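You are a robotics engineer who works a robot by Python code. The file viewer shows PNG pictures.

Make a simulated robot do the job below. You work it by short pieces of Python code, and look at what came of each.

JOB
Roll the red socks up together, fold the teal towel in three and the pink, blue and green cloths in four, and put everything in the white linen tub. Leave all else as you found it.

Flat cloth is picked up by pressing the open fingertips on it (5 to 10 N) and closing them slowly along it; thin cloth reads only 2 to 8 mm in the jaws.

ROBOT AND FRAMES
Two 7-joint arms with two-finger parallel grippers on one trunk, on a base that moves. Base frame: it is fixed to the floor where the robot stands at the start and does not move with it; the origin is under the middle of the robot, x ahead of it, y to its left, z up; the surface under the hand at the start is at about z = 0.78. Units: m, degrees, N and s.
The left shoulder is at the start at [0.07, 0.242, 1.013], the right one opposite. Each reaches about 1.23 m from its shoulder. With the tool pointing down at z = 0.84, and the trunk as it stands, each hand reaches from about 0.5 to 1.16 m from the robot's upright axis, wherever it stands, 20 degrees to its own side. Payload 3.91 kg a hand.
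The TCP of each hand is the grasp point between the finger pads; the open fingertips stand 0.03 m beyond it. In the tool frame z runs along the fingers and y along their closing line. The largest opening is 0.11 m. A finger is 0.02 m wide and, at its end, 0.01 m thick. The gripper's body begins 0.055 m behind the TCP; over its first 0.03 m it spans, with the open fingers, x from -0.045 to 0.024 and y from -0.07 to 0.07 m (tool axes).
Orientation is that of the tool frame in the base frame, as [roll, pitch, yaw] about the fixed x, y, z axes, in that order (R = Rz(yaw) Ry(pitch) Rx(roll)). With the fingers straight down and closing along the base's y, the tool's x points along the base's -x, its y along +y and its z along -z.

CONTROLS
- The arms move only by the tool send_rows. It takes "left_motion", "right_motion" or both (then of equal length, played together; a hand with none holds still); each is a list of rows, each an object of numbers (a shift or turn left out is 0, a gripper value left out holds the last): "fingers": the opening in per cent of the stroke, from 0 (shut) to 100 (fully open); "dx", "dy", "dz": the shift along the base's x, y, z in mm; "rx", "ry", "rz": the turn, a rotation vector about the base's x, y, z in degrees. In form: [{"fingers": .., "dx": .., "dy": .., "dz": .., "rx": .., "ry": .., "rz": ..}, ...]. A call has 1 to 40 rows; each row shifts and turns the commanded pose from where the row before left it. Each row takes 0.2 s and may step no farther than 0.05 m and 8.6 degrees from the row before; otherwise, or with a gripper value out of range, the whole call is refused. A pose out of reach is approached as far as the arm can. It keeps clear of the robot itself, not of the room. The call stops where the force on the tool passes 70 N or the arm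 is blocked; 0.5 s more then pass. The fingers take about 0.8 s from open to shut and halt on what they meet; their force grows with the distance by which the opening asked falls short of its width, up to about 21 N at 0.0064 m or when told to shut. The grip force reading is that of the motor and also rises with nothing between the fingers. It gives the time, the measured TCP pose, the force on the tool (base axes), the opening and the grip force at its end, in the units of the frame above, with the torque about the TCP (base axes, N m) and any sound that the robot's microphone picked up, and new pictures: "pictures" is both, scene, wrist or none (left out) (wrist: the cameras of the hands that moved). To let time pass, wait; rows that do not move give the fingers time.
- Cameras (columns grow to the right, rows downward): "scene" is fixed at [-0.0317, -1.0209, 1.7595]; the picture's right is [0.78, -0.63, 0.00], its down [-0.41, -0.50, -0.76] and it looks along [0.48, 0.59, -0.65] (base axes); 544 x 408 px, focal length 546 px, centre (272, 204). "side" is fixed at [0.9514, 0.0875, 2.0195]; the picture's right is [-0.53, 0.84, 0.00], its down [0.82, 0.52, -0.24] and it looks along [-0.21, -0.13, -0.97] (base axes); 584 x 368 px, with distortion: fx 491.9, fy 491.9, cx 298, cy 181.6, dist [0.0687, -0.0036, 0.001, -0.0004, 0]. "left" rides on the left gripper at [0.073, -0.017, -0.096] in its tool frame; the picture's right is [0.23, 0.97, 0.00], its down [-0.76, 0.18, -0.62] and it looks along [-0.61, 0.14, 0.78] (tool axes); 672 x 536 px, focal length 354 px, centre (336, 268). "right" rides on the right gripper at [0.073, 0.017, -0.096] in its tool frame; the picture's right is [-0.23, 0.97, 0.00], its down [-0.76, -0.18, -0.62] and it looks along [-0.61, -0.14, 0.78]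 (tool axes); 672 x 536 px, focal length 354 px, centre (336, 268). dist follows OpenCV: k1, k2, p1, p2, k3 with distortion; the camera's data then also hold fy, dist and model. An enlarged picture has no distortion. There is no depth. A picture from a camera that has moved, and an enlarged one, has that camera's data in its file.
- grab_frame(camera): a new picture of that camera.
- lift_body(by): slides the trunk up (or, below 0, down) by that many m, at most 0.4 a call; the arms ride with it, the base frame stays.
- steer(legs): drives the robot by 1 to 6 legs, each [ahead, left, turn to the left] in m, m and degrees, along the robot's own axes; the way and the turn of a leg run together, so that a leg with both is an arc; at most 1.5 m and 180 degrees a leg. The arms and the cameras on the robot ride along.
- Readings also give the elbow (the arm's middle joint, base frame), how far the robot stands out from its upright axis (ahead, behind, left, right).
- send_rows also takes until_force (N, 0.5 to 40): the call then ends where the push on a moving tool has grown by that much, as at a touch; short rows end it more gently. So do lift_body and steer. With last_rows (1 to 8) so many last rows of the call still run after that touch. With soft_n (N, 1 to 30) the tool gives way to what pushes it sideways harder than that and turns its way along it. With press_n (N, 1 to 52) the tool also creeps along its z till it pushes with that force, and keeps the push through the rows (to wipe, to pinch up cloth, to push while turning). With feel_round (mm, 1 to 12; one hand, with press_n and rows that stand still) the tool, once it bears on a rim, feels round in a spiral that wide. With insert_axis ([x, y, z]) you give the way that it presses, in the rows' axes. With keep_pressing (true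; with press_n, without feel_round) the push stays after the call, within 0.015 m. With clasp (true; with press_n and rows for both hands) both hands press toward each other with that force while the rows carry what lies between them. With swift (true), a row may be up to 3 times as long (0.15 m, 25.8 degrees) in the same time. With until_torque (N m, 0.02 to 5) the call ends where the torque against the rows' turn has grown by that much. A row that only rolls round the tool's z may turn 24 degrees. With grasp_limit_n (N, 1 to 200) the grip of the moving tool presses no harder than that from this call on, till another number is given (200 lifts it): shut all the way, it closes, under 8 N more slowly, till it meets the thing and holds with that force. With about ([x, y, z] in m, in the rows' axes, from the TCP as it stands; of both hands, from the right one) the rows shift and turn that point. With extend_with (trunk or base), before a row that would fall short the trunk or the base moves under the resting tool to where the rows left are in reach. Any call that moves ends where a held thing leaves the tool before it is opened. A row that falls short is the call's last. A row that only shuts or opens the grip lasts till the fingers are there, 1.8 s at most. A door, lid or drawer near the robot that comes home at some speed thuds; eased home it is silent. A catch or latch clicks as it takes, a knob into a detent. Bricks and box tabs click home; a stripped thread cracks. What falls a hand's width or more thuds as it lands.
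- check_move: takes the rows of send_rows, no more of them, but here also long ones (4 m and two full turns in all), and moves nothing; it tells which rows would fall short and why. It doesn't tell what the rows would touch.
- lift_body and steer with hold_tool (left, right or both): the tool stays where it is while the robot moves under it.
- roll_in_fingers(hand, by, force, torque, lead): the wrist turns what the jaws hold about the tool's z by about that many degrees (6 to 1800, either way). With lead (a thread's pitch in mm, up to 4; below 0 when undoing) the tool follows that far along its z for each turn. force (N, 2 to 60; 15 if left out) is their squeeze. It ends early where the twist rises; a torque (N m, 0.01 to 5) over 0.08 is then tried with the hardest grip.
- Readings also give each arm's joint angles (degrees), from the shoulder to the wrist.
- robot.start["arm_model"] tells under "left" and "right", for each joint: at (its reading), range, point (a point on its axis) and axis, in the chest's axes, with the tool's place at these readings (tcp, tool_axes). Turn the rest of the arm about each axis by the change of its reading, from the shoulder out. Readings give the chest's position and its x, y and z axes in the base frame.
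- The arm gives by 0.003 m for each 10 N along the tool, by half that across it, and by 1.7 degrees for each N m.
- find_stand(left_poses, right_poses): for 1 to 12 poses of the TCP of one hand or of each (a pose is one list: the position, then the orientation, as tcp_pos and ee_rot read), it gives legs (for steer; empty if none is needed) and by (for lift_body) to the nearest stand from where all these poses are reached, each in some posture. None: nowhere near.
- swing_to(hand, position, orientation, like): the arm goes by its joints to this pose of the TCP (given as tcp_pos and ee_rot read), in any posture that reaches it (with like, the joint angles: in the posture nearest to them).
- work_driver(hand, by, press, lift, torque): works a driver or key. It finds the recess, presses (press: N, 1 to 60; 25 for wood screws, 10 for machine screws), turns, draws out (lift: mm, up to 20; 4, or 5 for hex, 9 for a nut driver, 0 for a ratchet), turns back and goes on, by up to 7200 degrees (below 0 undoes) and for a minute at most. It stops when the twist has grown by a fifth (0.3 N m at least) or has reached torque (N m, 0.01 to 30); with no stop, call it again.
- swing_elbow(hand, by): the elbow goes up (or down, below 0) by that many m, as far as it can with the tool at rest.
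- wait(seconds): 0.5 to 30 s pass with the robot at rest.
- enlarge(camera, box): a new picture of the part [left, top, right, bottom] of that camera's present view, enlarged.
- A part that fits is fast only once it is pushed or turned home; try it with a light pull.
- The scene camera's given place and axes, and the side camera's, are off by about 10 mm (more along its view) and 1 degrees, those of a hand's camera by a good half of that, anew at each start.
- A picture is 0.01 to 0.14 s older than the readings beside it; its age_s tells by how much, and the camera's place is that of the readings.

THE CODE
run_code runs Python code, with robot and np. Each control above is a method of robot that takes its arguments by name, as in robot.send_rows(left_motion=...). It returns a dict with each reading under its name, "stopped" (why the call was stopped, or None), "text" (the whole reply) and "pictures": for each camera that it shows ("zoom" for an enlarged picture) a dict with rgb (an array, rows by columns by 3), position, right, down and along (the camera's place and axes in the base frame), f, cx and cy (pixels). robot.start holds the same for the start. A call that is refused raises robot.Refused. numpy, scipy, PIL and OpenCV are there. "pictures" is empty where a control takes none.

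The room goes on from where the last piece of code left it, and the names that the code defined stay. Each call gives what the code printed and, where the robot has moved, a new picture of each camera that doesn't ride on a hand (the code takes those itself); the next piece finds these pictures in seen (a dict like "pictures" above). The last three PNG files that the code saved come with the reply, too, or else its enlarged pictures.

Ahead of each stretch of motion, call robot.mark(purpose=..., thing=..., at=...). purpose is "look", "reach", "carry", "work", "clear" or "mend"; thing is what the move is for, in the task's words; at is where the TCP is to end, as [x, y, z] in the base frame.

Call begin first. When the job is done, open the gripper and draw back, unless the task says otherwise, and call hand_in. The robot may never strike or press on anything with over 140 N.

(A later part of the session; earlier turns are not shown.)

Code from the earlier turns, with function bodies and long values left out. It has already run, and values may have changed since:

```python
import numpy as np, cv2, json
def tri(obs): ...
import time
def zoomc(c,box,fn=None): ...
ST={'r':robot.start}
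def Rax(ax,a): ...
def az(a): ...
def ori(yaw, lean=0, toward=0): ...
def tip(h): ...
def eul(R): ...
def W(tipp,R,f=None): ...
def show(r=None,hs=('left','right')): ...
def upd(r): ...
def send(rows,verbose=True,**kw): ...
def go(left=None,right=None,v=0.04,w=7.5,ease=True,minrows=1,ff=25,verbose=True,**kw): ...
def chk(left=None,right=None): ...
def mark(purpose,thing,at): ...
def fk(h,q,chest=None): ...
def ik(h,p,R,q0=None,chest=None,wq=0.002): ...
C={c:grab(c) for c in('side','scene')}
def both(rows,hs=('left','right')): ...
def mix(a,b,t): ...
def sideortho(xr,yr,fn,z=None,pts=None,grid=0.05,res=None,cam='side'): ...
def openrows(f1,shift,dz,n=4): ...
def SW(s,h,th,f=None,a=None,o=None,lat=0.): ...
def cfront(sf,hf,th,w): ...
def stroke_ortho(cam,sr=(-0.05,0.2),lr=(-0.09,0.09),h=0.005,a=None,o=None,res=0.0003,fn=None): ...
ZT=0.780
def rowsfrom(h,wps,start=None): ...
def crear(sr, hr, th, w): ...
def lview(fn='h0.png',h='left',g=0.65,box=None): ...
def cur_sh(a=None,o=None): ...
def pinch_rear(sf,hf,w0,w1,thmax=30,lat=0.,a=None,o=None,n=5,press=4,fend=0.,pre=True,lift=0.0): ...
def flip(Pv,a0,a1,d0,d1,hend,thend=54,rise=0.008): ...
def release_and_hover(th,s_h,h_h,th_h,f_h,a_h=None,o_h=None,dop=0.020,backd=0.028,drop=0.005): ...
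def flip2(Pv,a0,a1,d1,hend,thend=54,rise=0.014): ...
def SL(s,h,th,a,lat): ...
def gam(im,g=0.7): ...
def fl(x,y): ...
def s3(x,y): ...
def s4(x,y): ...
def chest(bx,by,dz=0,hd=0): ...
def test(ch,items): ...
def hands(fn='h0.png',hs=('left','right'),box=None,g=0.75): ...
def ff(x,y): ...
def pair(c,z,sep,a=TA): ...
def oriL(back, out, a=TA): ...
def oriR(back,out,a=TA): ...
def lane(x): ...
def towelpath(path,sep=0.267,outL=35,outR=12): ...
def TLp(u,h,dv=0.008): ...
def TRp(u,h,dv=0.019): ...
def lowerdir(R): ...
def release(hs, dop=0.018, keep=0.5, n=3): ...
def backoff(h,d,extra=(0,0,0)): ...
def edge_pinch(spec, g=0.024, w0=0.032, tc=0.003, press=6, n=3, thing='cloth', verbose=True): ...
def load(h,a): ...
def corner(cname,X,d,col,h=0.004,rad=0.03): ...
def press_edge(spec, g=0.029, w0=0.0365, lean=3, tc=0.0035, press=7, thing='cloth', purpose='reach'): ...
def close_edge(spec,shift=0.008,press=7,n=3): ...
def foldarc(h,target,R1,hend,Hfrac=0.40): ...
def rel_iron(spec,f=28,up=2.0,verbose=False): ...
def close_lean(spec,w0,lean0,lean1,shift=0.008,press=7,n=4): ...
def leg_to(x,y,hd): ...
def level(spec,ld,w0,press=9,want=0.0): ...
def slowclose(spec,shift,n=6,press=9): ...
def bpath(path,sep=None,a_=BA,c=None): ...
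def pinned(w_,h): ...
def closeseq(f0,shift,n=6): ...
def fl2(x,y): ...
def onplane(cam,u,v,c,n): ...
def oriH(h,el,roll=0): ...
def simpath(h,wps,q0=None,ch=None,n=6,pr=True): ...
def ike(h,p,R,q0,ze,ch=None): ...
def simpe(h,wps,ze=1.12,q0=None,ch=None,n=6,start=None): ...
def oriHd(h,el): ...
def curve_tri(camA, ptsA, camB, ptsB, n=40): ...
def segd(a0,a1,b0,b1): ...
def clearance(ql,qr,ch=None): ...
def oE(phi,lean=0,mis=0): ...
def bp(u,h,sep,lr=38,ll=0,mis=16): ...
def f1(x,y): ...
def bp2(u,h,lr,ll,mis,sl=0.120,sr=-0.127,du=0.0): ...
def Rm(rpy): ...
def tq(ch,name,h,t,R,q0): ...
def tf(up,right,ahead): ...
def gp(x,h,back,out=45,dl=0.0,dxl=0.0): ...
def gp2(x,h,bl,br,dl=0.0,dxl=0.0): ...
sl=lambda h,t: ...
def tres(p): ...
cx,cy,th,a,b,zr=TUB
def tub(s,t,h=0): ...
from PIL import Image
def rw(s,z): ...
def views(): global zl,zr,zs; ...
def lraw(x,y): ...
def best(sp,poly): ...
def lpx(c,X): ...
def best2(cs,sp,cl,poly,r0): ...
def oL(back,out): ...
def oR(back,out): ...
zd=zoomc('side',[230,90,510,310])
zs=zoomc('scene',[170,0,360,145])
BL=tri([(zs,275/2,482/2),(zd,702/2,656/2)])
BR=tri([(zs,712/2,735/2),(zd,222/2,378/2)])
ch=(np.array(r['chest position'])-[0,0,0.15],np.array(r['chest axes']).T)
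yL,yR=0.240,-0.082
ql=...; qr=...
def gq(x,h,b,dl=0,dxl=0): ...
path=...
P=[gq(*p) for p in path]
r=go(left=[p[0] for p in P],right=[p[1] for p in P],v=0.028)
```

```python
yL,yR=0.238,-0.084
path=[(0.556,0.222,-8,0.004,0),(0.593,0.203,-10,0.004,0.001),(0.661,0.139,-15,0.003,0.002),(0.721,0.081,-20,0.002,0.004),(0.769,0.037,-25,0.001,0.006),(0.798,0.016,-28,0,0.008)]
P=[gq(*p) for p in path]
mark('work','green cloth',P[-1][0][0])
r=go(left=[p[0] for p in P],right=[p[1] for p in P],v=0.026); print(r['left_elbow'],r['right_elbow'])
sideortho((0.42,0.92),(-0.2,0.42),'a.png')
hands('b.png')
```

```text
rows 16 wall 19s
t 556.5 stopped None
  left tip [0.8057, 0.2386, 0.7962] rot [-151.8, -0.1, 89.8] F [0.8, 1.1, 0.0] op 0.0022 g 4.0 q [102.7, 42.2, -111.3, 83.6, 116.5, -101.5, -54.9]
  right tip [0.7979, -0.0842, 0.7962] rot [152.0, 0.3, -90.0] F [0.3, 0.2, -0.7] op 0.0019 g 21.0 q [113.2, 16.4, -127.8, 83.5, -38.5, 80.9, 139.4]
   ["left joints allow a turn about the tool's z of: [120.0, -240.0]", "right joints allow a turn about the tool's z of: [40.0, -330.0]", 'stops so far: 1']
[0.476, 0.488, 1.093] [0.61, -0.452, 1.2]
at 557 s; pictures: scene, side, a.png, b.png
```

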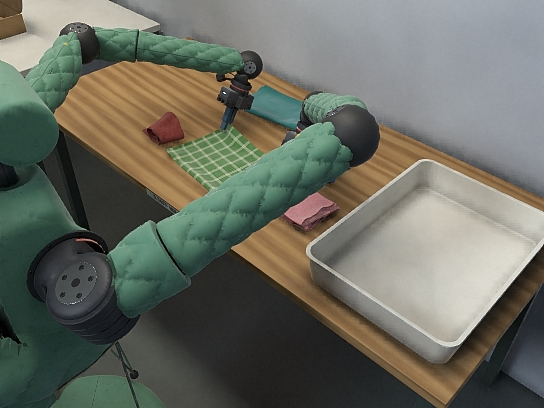

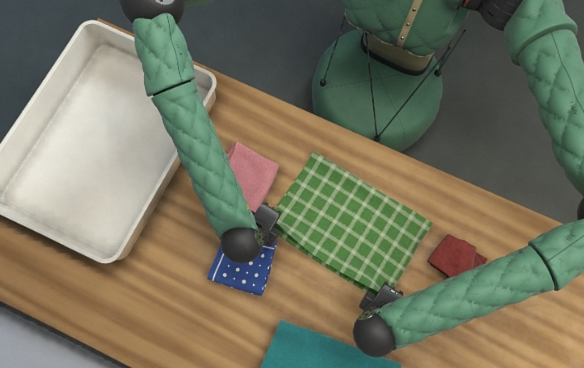

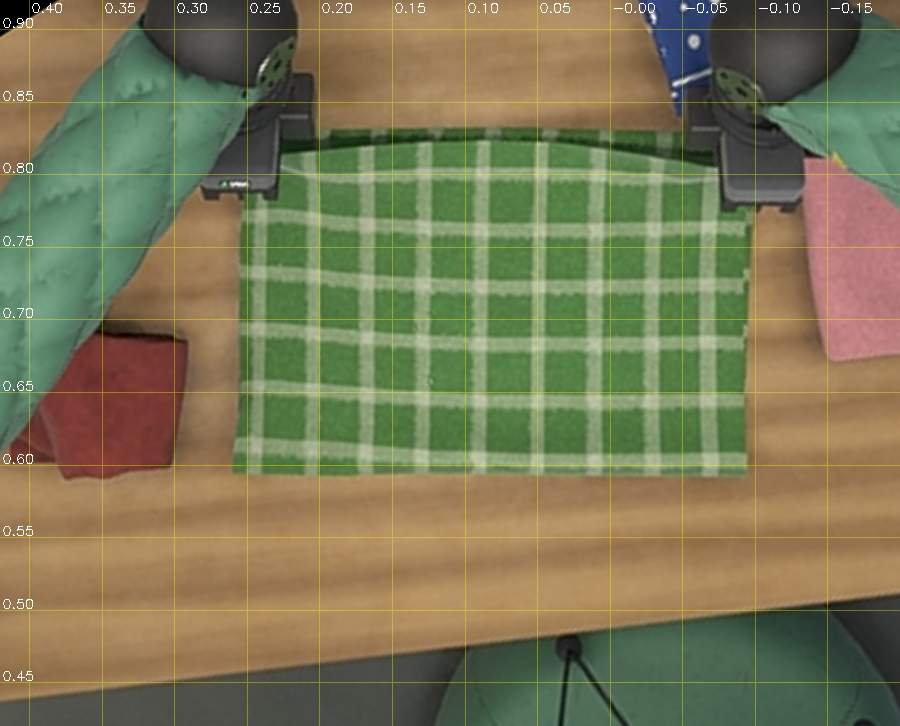

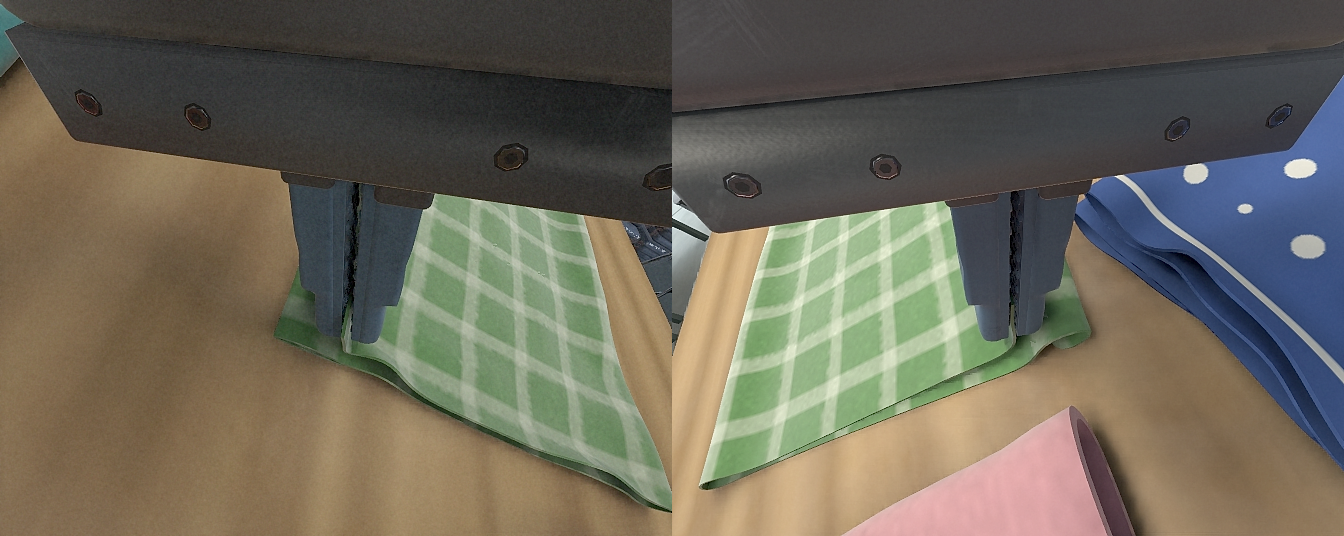

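```python
zl=zoomc('left',[0,0,420,335]); zr=zoomc('right',[240,0,660,335])
Image.fromarray(gam(zl['rgb'][::-1,::-1],0.7)).resize((1344,1072)).save('a.png')
Image.fromarray(gam(zr['rgb'][::-1,::-1],0.7)).resize((1344,1072)).save('b.png')
zs=zoomc('scene',[155,115,275,205]); Image.fromarray(gam(zs['rgb'],0.7)).resize((1088,816)).save('c.png')
```

```text
at 557 s; pictures: a.png, b.png, c.png
```

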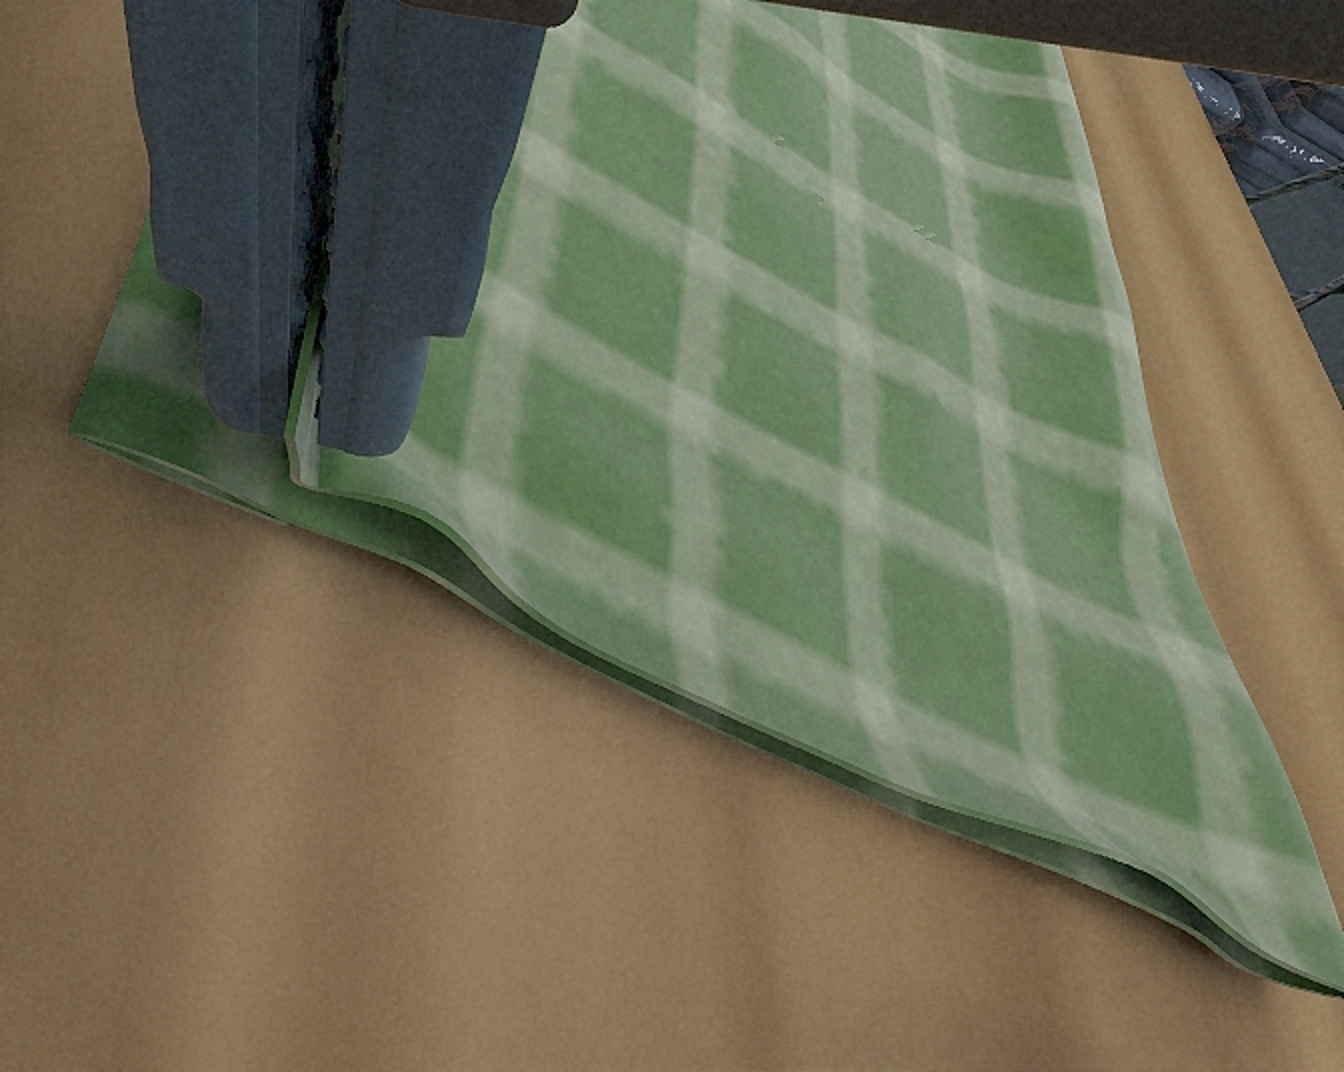

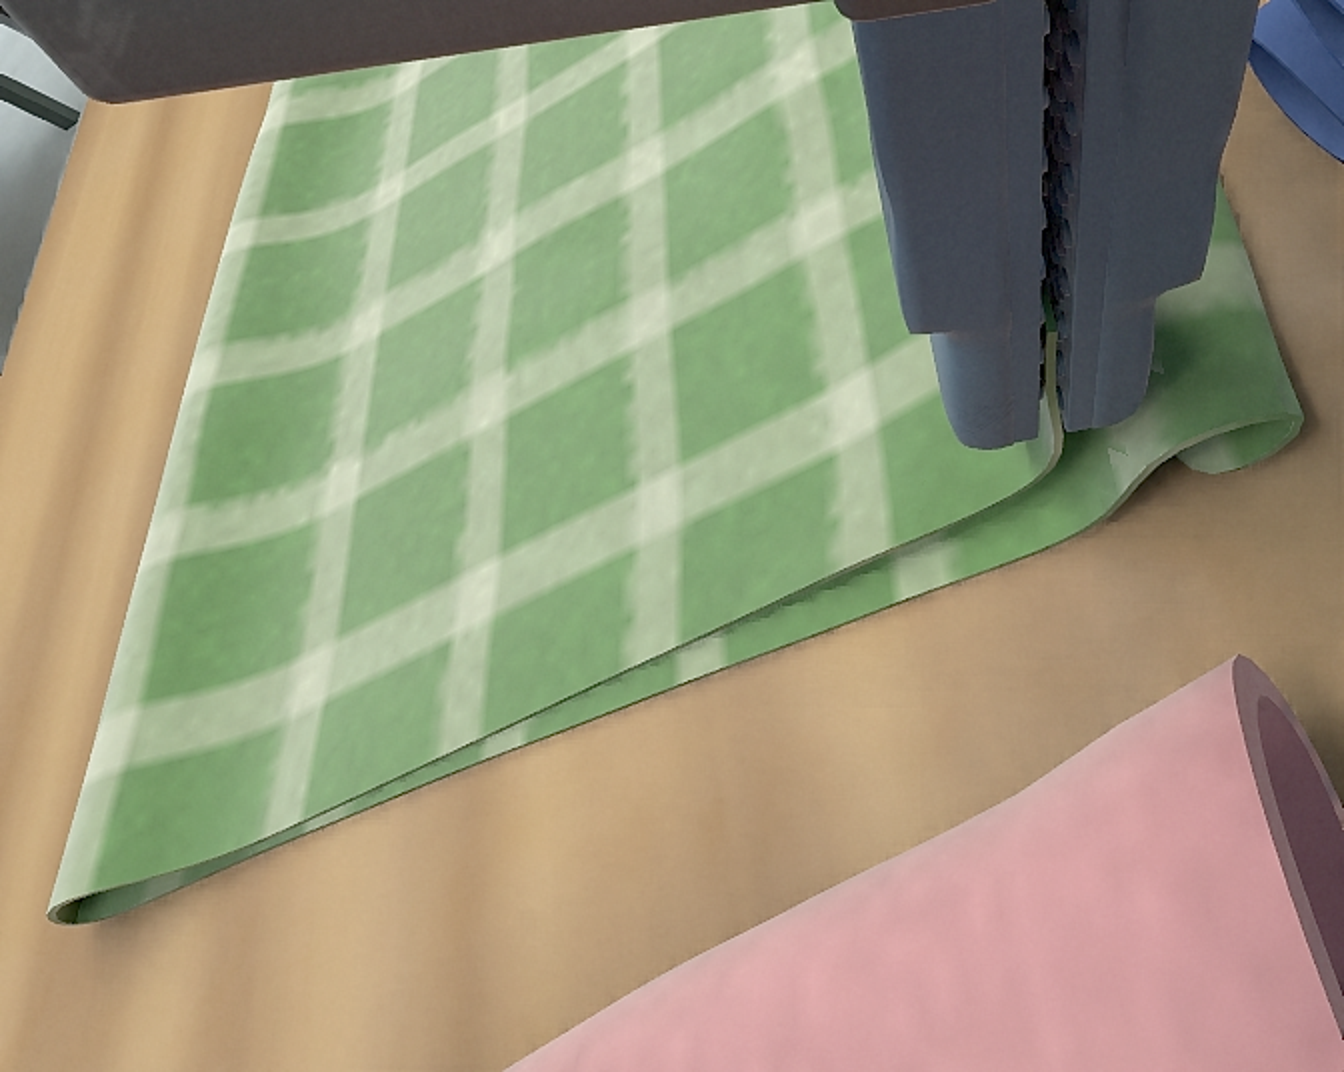

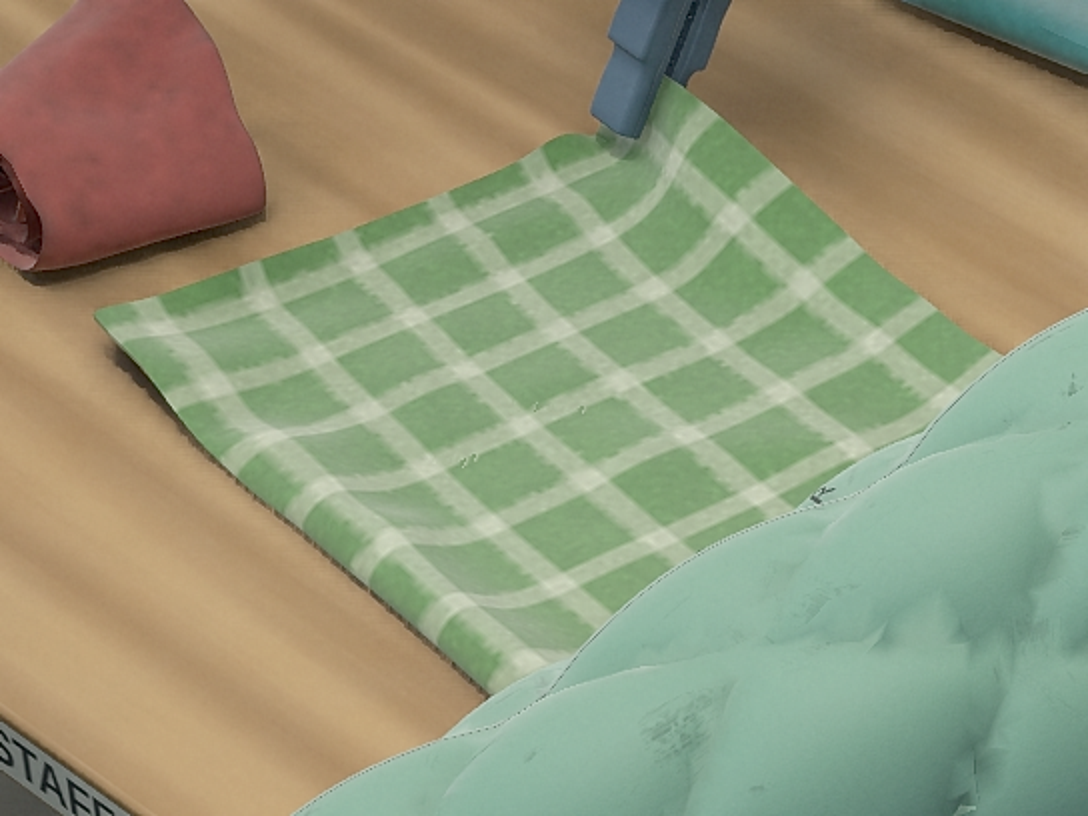

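```python
yL,yR=0.240,-0.082
path=[(0.785,0.08,-22,0.002,0.005),(0.78,0.25,-8,0.004,0.003),(0.80,0.42,6,0.005,0.003),(0.812,0.506,13,0.005,0.003)]
P=[gq(*p) for p in path]
mark('mend','green cloth',P[-1][0][0])
r=go(left=[p[0] for p in P],right=[p[1] for p in P],v=0.04); print(r['left_elbow'],r['right_elbow'])
time.sleep(1.0)
zs=zoomc('scene',[180,70,360,205]); Image.fromarray(gam(zs['rgb'],0.7)).resize((1088,816)).save('c.png')
zd=zoomc('side',[230,110,510,320]); Image.fromarray(gam(zd['rgb'],0.7)).resize((1168,736)).save('b.png')
hands('a.png',box=[130,0,530,320])
```

```text
rows 15 wall 16s
t 560.8 stopped None
  left tip [0.8148, 0.2396, 1.2913] rot [167.2, 0.2, 90.1] F [-0.2, 0.0, -0.1] op 0.0022 g 4.1 q [131.5, 42.6, -98.1, 80.0, 109.3, -104.0, -54.9]
  right tip [0.8119, -0.0828, 1.2862] rot [-167.1, -0.1, -90.1] F [0.5, 0.7, -0.5] op 0.0019 g 20.6 q [145.8, 16.8, -120.6, 78.6, -48.0, 86.3, 142.3]
   ["left joints allow a turn about the tool's z of: [120.0, -240.0]", "right joints allow a turn about the tool's z of: [40.0, -320.0]", 'stops so far: 1']
[0.38, 0.484, 1.29] [0.428, -0.464, 1.439]
at 562 s; pictures: scene, side, c.png, b.png, a.png
```

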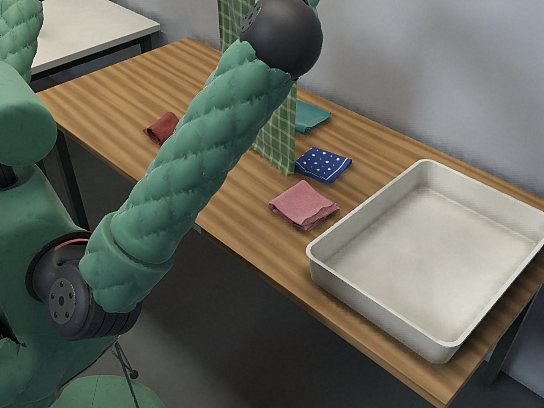

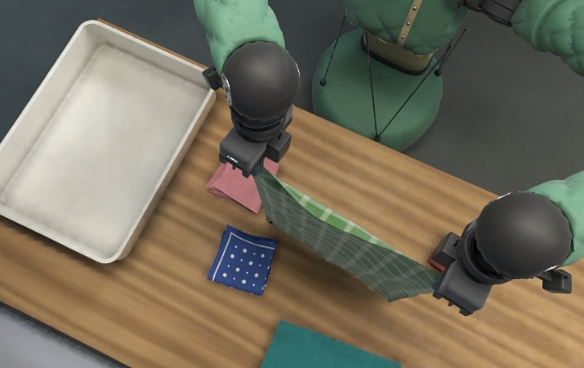

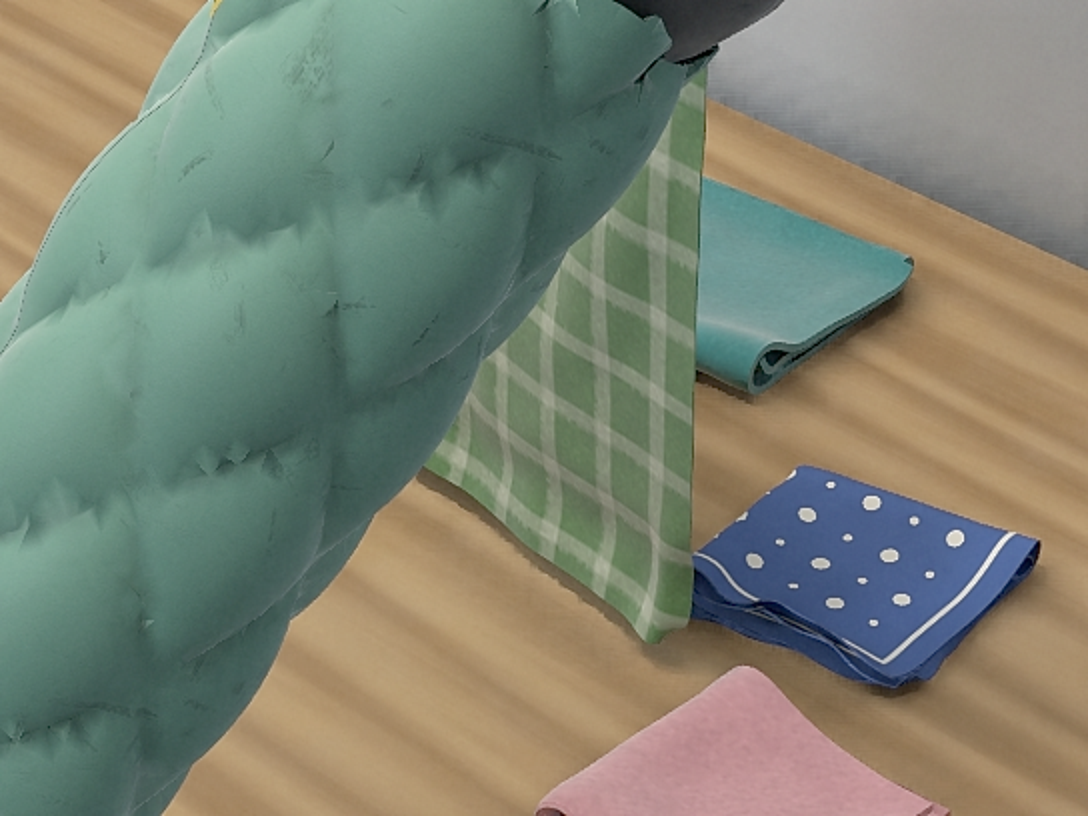

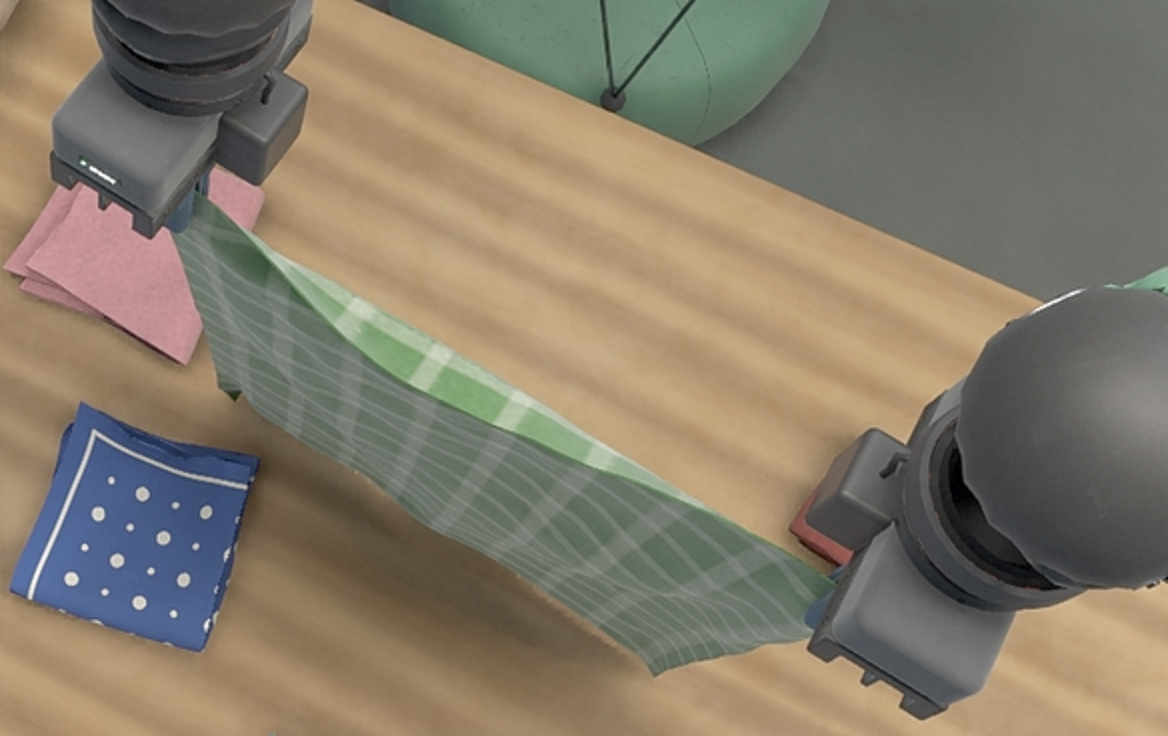

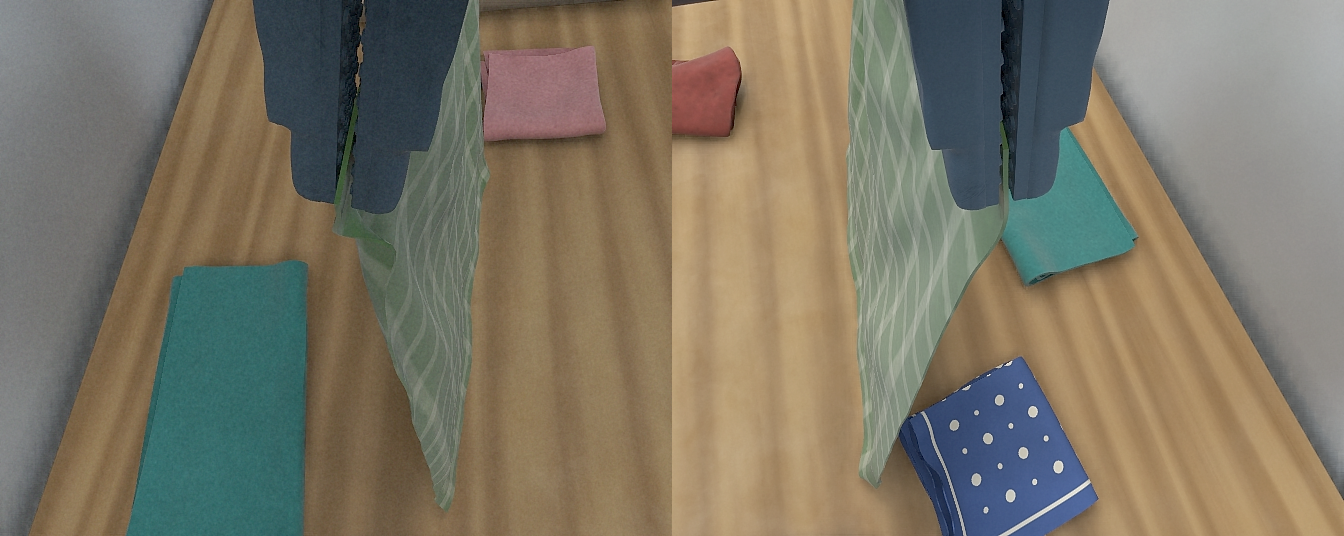

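```python
path=[(0.775,0.492,11,0.005,0.003),(0.735,0.476,8,0.005,0.003),(0.70,0.452,5,0.005,0.002),(0.655,0.405,2,0.005,0.001),(0.59,0.325,-2,0.005,0),(0.53,0.245,-6,0.005,0)]
P=[gq(*p) for p in path]
mark('work','green cloth',P[-1][0][0])
r=go(left=[p[0] for p in P],right=[p[1] for p in P],v=0.03); print(r['left_elbow'],r['right_elbow'])
sideortho((0.42,0.92),(-0.2,0.42),'a.png')
zl=zoomc('left',[340,60,672,325]); zr=zoomc('right',[0,60,332,325])
Image.fromarray(np.hstack([gam(zl['rgb'][::-1,::-1],0.7),gam(zr['rgb'][::-1,::-1],0.7)])).save('b.png')
```

```text
rows 15 wall 13s
t 565.8 stopped None
  left tip [0.5303, 0.2404, 1.0288] rot [-174.3, -0.1, 90.1] F [0.3, 0.6, -0.1] op 0.0022 g 4.1 q [128.0, 67.8, -102.5, 126.9, 119.5, -102.9, -32.8]
  right tip [0.5302, -0.0811, 1.0245] rot [173.9, 0.1, -90.2] F [0.6, 0.5, -0.7] op 0.0019 g 21.1 q [146.3, 24.7, -120.9, 122.8, -39.5, 67.7, 165.2]
   ["left joints allow a turn about the tool's z of: [140.0, -210.0]", "right joints allow a turn about the tool's z of: [40.0, -360.0]", 'stops so far: 1']
[0.243, 0.624, 1.153] [0.4171, -0.537, 1.422]
at 567 s; pictures: scene, side, a.png, b.png
```

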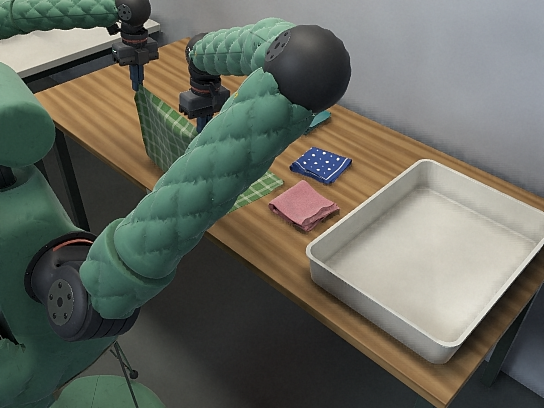

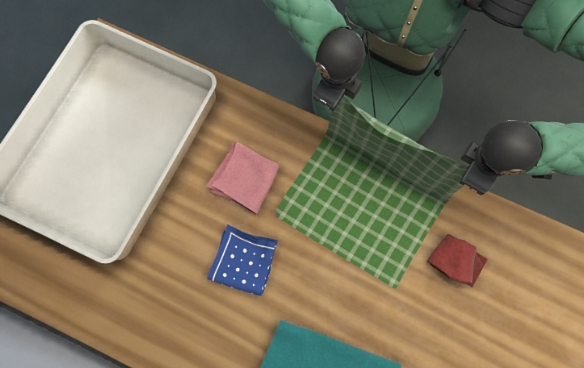

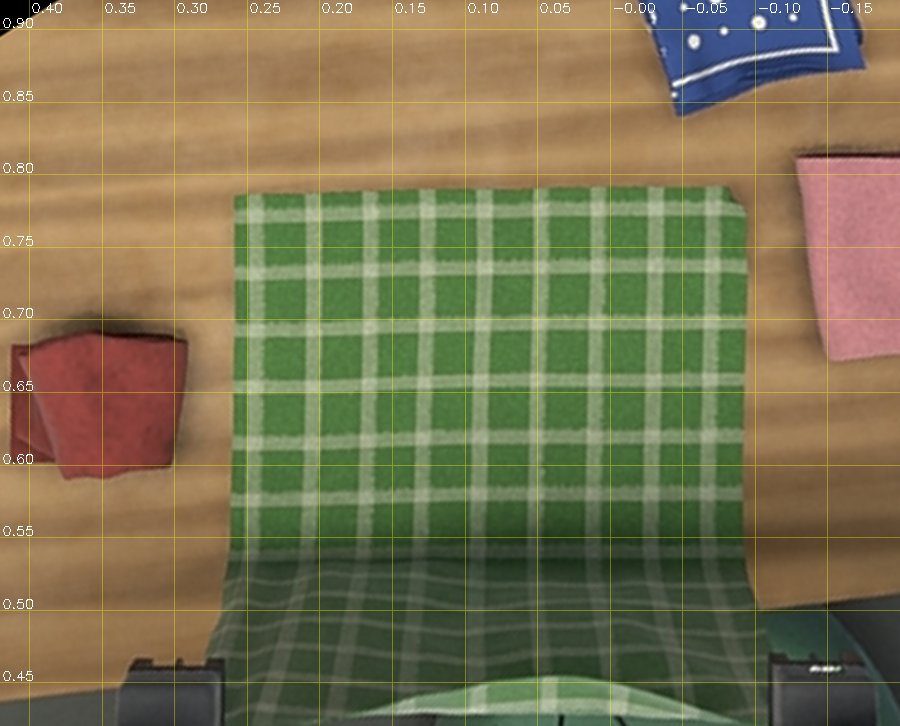

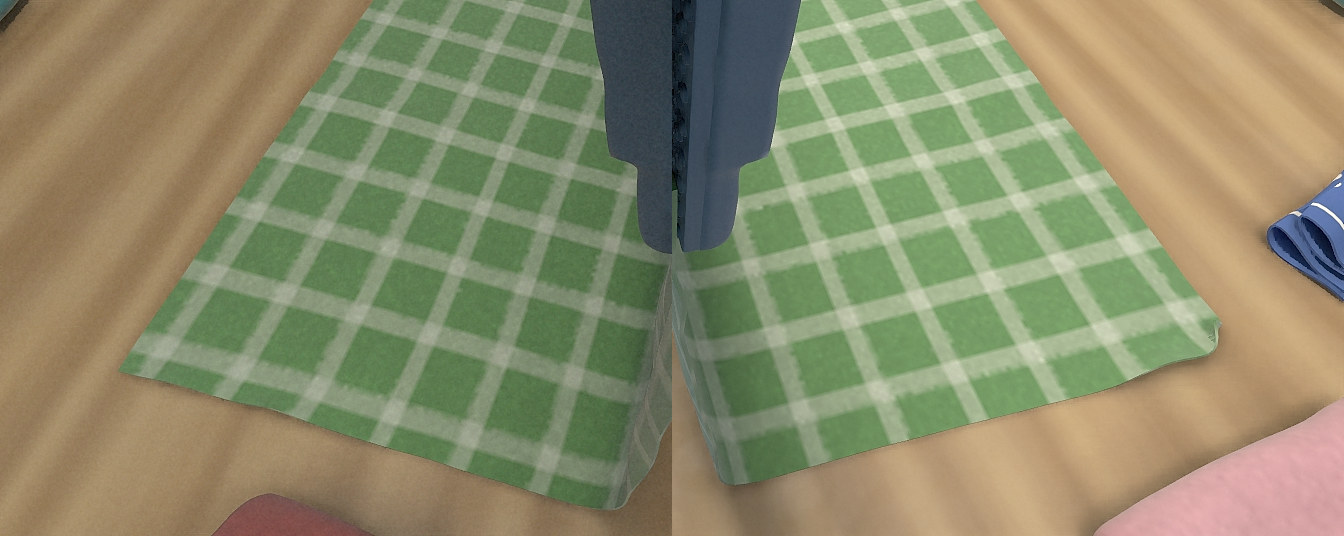

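```python
yL,yR=0.240,-0.083
path=[(0.56,0.208,-9,0.004,0),(0.625,0.140,-15,0.003,0),(0.685,0.081,-20,0.002,0),(0.733,0.037,-25,0.001,0),(0.764,0.0155,-28,0,0)]
P=[gq(*p) for p in path]
mark('work','green cloth',P[-1][0][0])
r=go(left=[p[0] for p in P],right=[p[1] for p in P],v=0.026); print(r['left_elbow'],r['right_elbow'])
sideortho((0.42,0.92),(-0.2,0.42),'c.png')
zl=zoomc('left',[0,0,420,335]); zr=zoomc('right',[240,0,660,335])
Image.fromarray(np.hstack([gam(zl['rgb'][::-1,::-1],0.7),gam(zr['rgb'][::-1,::-1],0.7)])).save('b.png')
```

```text
rows 15 wall 14s
t 570.0 stopped None
  left tip [0.7642, 0.2396, 0.7959] rot [-151.8, 0.0, 89.8] F [0.9, 1.5, 0.1] op 0.0022 g 4.2 q [105.1, 45.5, -113.6, 90.7, 117.4, -99.3, -52.2]
  right tip [0.764, -0.0829, 0.7954] rot [152.3, -0.1, -89.9] F [0.5, 0.3, -0.6] op 0.0019 g 21.2 q [115.0, 17.3, -128.3, 89.2, -38.8, 78.0, 142.1]
   ["left joints allow a turn about the tool's z of: [120.0, -230.0]", "right joints allow a turn about the tool's z of: [40.0, -330.0]", 'stops so far: 1']
[0.451, 0.511, 1.104] [0.603, -0.461, 1.214]
at 570 s; pictures: scene, side, c.png, b.png
```

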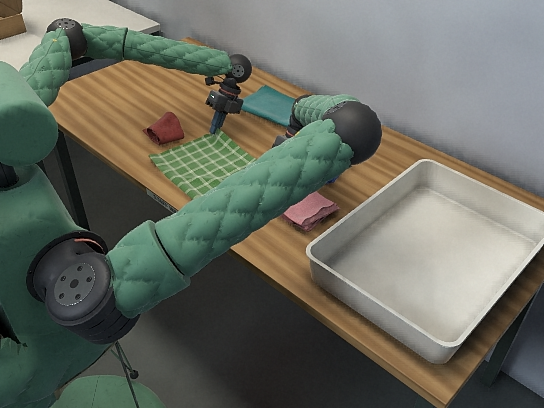

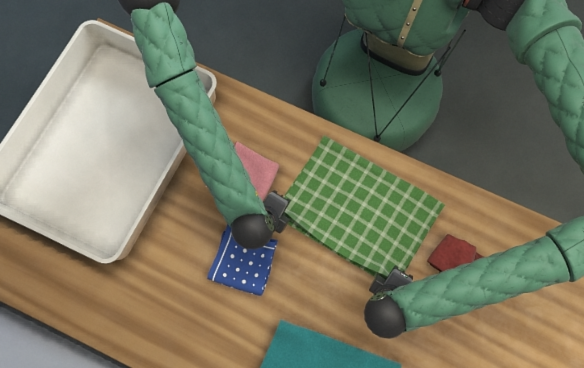

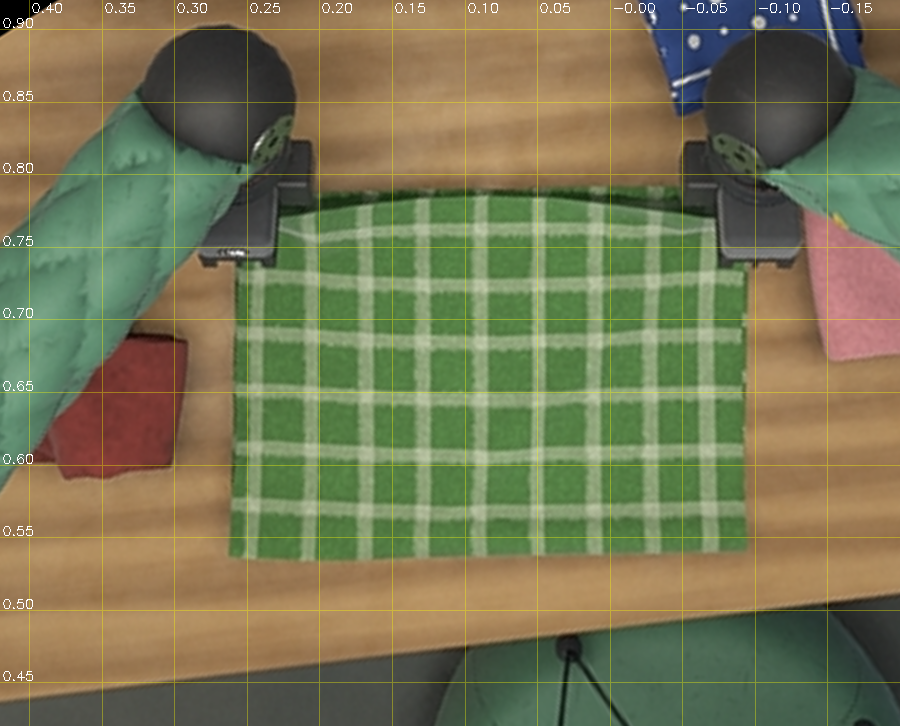

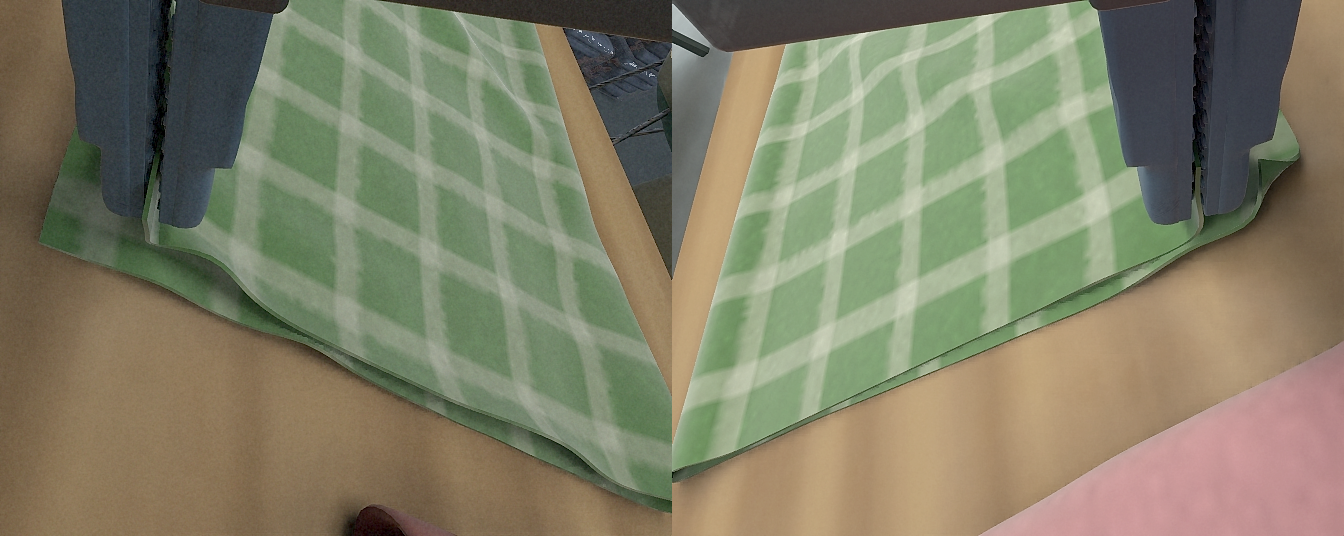

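```python
r=ST['r']; ch0=(np.array(r['chest position']),np.array(r['chest axes']).T)
ql0=np.array(r['left_joint angles']); qr0=np.array(r['right_joint angles'])
for name,xl,xr,yl,yr in (('L far',0.765,0.565,180,180),('L far cam back',0.765,0.565,0,180),('R far',0.565,0.765,0,180)):
    print(name)
    ql=simpath('left',[W((0.79,0.24,0.88),oL(-15,0)),W((xl,0.25,0.88),ori(-90+(-45 if yl==180 else 45))),W((xl,0.25,0.785),ori(yl))],pr=False)
    qr=simpath('right',[W((0.79,-0.08,0.88),oR(-15,0)),W(((xr+0.79)/2,0.08,0.90),ori(135)),W((xr,0.25,0.785),ori(yr))],pr=False)
    print(np.round(ql).astype(int).tolist(),np.round(fk('left',ql)[2][3],2),np.round(qr).astype(int).tolist(),np.round(fk('right',qr)[2][3],2),round(clearance(ql,qr),3),np.round(fk('right',qr)[0],3))
```

```text
L far
[104, 55, -108, 105, 96, -81, -135] [0.39 0.57 1.08] [114, -10, -112, 95, -66, 64, 98] [ 0.59 -0.2   1.21] 0.131 [0.565 0.25  0.815]
L far cam back
[112, 53, -119, 105, 99, -76, 44] [0.39 0.56 1.12] [114, -10, -112, 95, -66, 64, 98] [ 0.59 -0.2   1.21] 0.133 [0.565 0.25  0.815]
R far
[115, 70, -119, 131, 92, -80, 56] [0.26 0.63 1.09] [107, -10, -114, 71, -64, 71, 76] [ 0.61 -0.2   1.15] 0.191 [0.765 0.25  0.815]
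at 570 s; pictures: none, as the robot has not moved
```

```python
qlA=np.array([115,70,-119,131,92,-80,-35.]); qrA=np.array([107,10,-114,71,-44,71,130.])
for b in ((0.024,-0.119,3.3),(0.12,-0.25,-5),(0.15,-0.30,0),(0.12,-0.38,0),(0.2,-0.22,5),(0.2,-0.22,-8)):
    ch=chest(b[0],b[1],0,b[2]); print(b)
    for s,h in ((-0.12,0.35),(0.09,0.16),(-0.07,0.02),(0.165,0.03)):
        ql,e1=ik('left',*W(tub(s,0.085,h),ori(-90+th))[:2],qlA,ch); qr,e2=ik('right',*W(tub(s,-0.115,h),ori(90+th))[:2],qrA,ch)
        print('  ',s,h,'%.2f %.2f'%(e1,e2),np.round(ql).astype(int).tolist(),np.round(fk('left',ql,ch)[2][3],2),np.round(qr).astype(int).tolist(),np.round(fk('right',qr,ch)[2][3],2),round(clearance(ql,qr,ch),3))
```

```text
(0.024, -0.119, 3.3)
   -0.12 0.35 0.00 0.00 [121, -15, -94, 57, 122, -96, -14] [ 0.53 -0.02  1.28] [139, 67, -117, 89, -72, 108, 107] [ 0.31 -0.83  1.18] 0.2
   0.09 0.16 2.26 0.00 [100, -20, -90, 34, 98, -91, -32] [ 0.58 -0.06  1.1 ] [121, 48, -130, 66, -65, 85, 96] [ 0.47 -0.72  1.19] 0.217
   -0.07 0.02 0.00 0.00 [100, -14, -104, 64, 106, -80, -11] [ 0.6  -0.01  1.1 ] [121, 69, -129, 94, -80, 79, 108] [ 0.34 -0.84  1.11] 0.2
   0.165 0.03 5.08 0.00 [91, -20, -90, 29, 90, -81, -37] [ 0.59 -0.06  1.02] [107, 41, -129, 51, -62, 78, 89] [ 0.54 -0.66  1.12] 0.238
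(0.12, -0.25, -5)
   -0.12 0.35 0.00 0.00 [128, 11, -98, 93, 127, -89, 0] [0.64 0.02 1.34] [139, 58, -115, 104, -62, 101, 122] [ 0.35 -0.95  1.24] 0.2
   0.09 0.16 0.00 0.00 [110, 10, -104, 77, 112, -85, -15] [ 0.72 -0.    1.19] [123, 40, -127, 84, -64, 80, 112] [ 0.51 -0.86  1.23] 0.2
   -0.07 0.02 0.00 0.00 [106, 11, -107, 100, 103, -74, 6] [0.74 0.01 1.15] [123, 56, -132, 110, -77, 72, 124] [ 0.42 -0.95  1.17] 0.2
   0.165 0.03 0.00 0.00 [101, 7, -107, 67, 106, -81, -22] [ 0.75 -0.03  1.1 ] [112, 33, -129, 73, -63, 72, 108] [ 0.58 -0.81  1.17] 0.2
(0.15, -0.3, 0)
   -0.12 0.35 0.00 0.00 [130, 12, -97, 98, 129, -87, -1] [0.64 0.02 1.35] [139, 63, -111, 112, -61, 104, 132] [ 0.41 -1.01  1.21] 0.2
   0.09 0.16 0.00 0.00 [111, 10, -103, 82, 112, -84, -15] [ 0.73 -0.    1.2 ] [127, 47, -128, 94, -66, 80, 120] [ 0.54 -0.92  1.23] 0.2
   -0.07 0.02 0.00 0.00 [106, 11, -106, 105, 103, -74, 6] [0.74 0.01 1.15] [123, 63, -129, 119, -82, 75, 133] [ 0.46 -1.01  1.14] 0.2
   0.165 0.03 0.00 0.00 [101, 7, -106, 73, 105, -80, -21] [ 0.75 -0.02  1.11] [117, 40, -131, 84, -66, 70, 116] [ 0.62 -0.87  1.18] 0.2
(0.12, -0.38, 0)
   -0.12 0.35 0.00 0.00 [129, 19, -99, 101, 127, -89, -5] [0.6  0.01 1.34] [140, 54, -115, 110, -58, 97, 135] [ 0.42 -1.04  1.27] 0.2
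   0.09 0.16 0.00 0.00 [111, 16, -105, 84, 111, -84, -20] [ 0.69 -0.02  1.2 ] [125, 39, -127, 91, -63, 78, 123] [ 0.56 -0.94  1.25] 0.2
   -0.07 0.02 0.00 0.00 [106, 19, -108, 107, 102, -74, 1] [0.69 0.   1.15] [124, 52, -132, 116, -77, 69, 138] [ 0.5  -1.03  1.19] 0.2
   0.165 0.03 0.00 0.00 [102, 13, -107, 74, 105, -80, -26] [ 0.72 -0.05  1.11] [114, 32, -130, 80, -64, 70, 119] [ 0.63 -0.89  1.19] 0.2
(0.2, -0.22, 5)
   -0.12 0.35 0.00 0.00 [130, -1, -93, 92, 130, -86, 2] [0.66 0.02 1.36] [163, 77, -130, 116, -63, 112, 127] [ 0.4  -0.97  1.15] 0.2
   0.09 0.16 0.00 0.00 [111, -2, -101, 78, 113, -84, -11] [0.76 0.01 1.2 ] [129, 66, -124, 102, -75, 90, 120] [ 0.54 -0.92  1.15] 0.2
   -0.07 0.02 0.00 0.00 [106, -3, -104, 100, 104, -74, 10] [0.77 0.01 1.15] [113, 86, -114, 124, -89, 89, 127] [ 0.41 -0.98  1.03] 0.2
   0.165 0.03 0.00 0.00 [101, -5, -104, 69, 106, -80, -17] [ 0.78 -0.01  1.11] [122, 57, -133, 93, -74, 74, 116] [ 0.61 -0.87  1.16] 0.2
(0.2, -0.22, -8)
   -0.12 0.35 0.00 0.00 [131, 11, -98, 99, 130, -85, 8] [0.71 0.02 1.37] [138, 63, -111, 111, -62, 104, 123] [ 0.36 -0.96  1.21] 0.2
   0.09 0.16 0.00 0.00 [113, 13, -104, 88, 113, -82, -5] [0.81 0.03 1.21] [126, 45, -126, 94, -66, 80, 114] [ 0.52 -0.88  1.23] 0.2
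   -0.07 0.02 0.00 0.00 [107, 11, -107, 107, 103, -73, 16] [0.82 0.01 1.16] [123, 62, -129, 118, -81, 75, 125] [ 0.42 -0.96  1.15] 0.2
   0.165 0.03 0.00 0.00 [103, 12, -107, 80, 105, -78, -11] [0.83 0.01 1.12] [116, 38, -130, 85, -66, 70, 111] [ 0.6  -0.83  1.19] 0.2
at 570 s; pictures: none, as the robot has not moved
```

```python
mark('clear','green cloth',W((0.79,yL,ZT+0.05),oL(-25,0))[0])
r=send(both([dict(fingers=13.),dict(fingers=13.,dx=4,dz=2),dict(dx=8,dz=7),dict(dx=9,dz=14),dict(dx=5,dz=18)]))
f=0.045/0.11*100
EL=np.array([0.563,0.260]); ER=np.array([0.762,0.257]); g=0.033; w0=0.045
def hov(E,yaw,h): return W(np.array([E[0],E[1],ZT+h])+(g-w0/2)*az(-90),ori(yaw,-2.5,-90),f)
wl=[W((0.74,0.25,ZT+0.09),Rax(az(90),10)@ori(-60),25),W((0.63,0.25,ZT+0.085),ori(-20),35),hov(EL,0,0.05),hov(EL,0,0.035)]
wr=[W((0.79,-0.02,ZT+0.085),Rax(az(90),12)@ori(115),25),W((0.775,0.13,ZT+0.085),ori(155),35),hov(ER,180,0.05),hov(ER,180,0.035)]
for k in range(1,5):
    ql=simpath('left',wl[:k],pr=False); qr=simpath('right',wr[:k],pr=False)
    print(np.round(ql).astype(int).tolist(),np.round(fk('left',ql)[2][3],2),np.round(qr).astype(int).tolist(),np.round(fk('right',qr)[2][3],2),round(clearance(ql,qr),3))
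assert 'every row' in chk(wl,wr)['text']
mark('reach','green cloth',wl[-1][0])
r=go(left=wl,right=wr,v=0.04); print(r['left_elbow'],r['right_elbow'])
hands('a.png')
sideortho((0.42,0.92),(-0.2,0.42),'c.png')
```

```text
rows 5 wall 6s
t 572.1 stopped None
  left tip [0.7889, 0.2399, 0.8376] rot [-151.8, 0.0, 89.8] F [1.0, 1.3, -0.4] op 0.0141 g 0.2 q [107.0, 43.4, -112.9, 86.4, 119.1, -102.5, -53.9]
  right tip [0.7896, -0.0836, 0.8373] rot [152.1, 0.0, -89.9] F [0.4, 0.5, -0.1] op 0.0141 g 0.1 q [116.1, 16.9, -127.0, 84.8, -37.3, 82.8, 140.4]
   ["left joints allow a turn about the tool's z of: [120.0, -240.0]", "right joints allow a turn about the tool's z of: [40.0, -330.0]", 'stops so far: 1']
[115, 53, -115, 102, 110, -90, -18] [0.39 0.56 1.15] [118, 14, -122, 88, -49, 75, 125] [ 0.6  -0.43  1.24] 0.275
[121, 64, -118, 123, 101, -84, 31] [0.29 0.61 1.13] [115, 3, -116, 83, -61, 71, 98] [ 0.61 -0.32  1.23] 0.188
[121, 71, -120, 131, 99, -81, 53] [0.24 0.64 1.1 ] [109, -10, -113, 70, -63, 76, 75] [ 0.61 -0.2   1.17] 0.19
[120, 71, -121, 131, 97, -80, 54] [0.24 0.64 1.1 ] [109, -10, -113, 70, -63, 75, 76] [ 0.61 -0.2   1.16] 0.191
check 14 every row is in reach
rows 16 wall 3s
t 576.4 stopped None
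  left tip [0.5649, 0.2487, 0.8148] rot [-177.7, 0.3, -179.9] F [0.1, 0.6, 0.0] op 0.0451 g 0.1 q [120.7, 70.5, -120.7, 132.1, 96.9, -80.3, 55.1]
  right tip [0.7624, 0.2463, 0.8143] rot [177.4, 0.2, -0.2] F [0.6, 0.5, -0.3] op 0.0451 g 0.1 q [109.0, -8.8, -112.7, 71.8, -63.8, 75.2, 76.6]
   ["left joints allow a turn about the tool's z of: [220.0, -120.0]", "right joints allow a turn about the tool's z of: [100.0, -250.0]", 'stops so far: 1']
[0.241, 0.636, 1.104] [0.607, -0.211, 1.172]
at 576 s; pictures: scene, side, a.png, c.png
```

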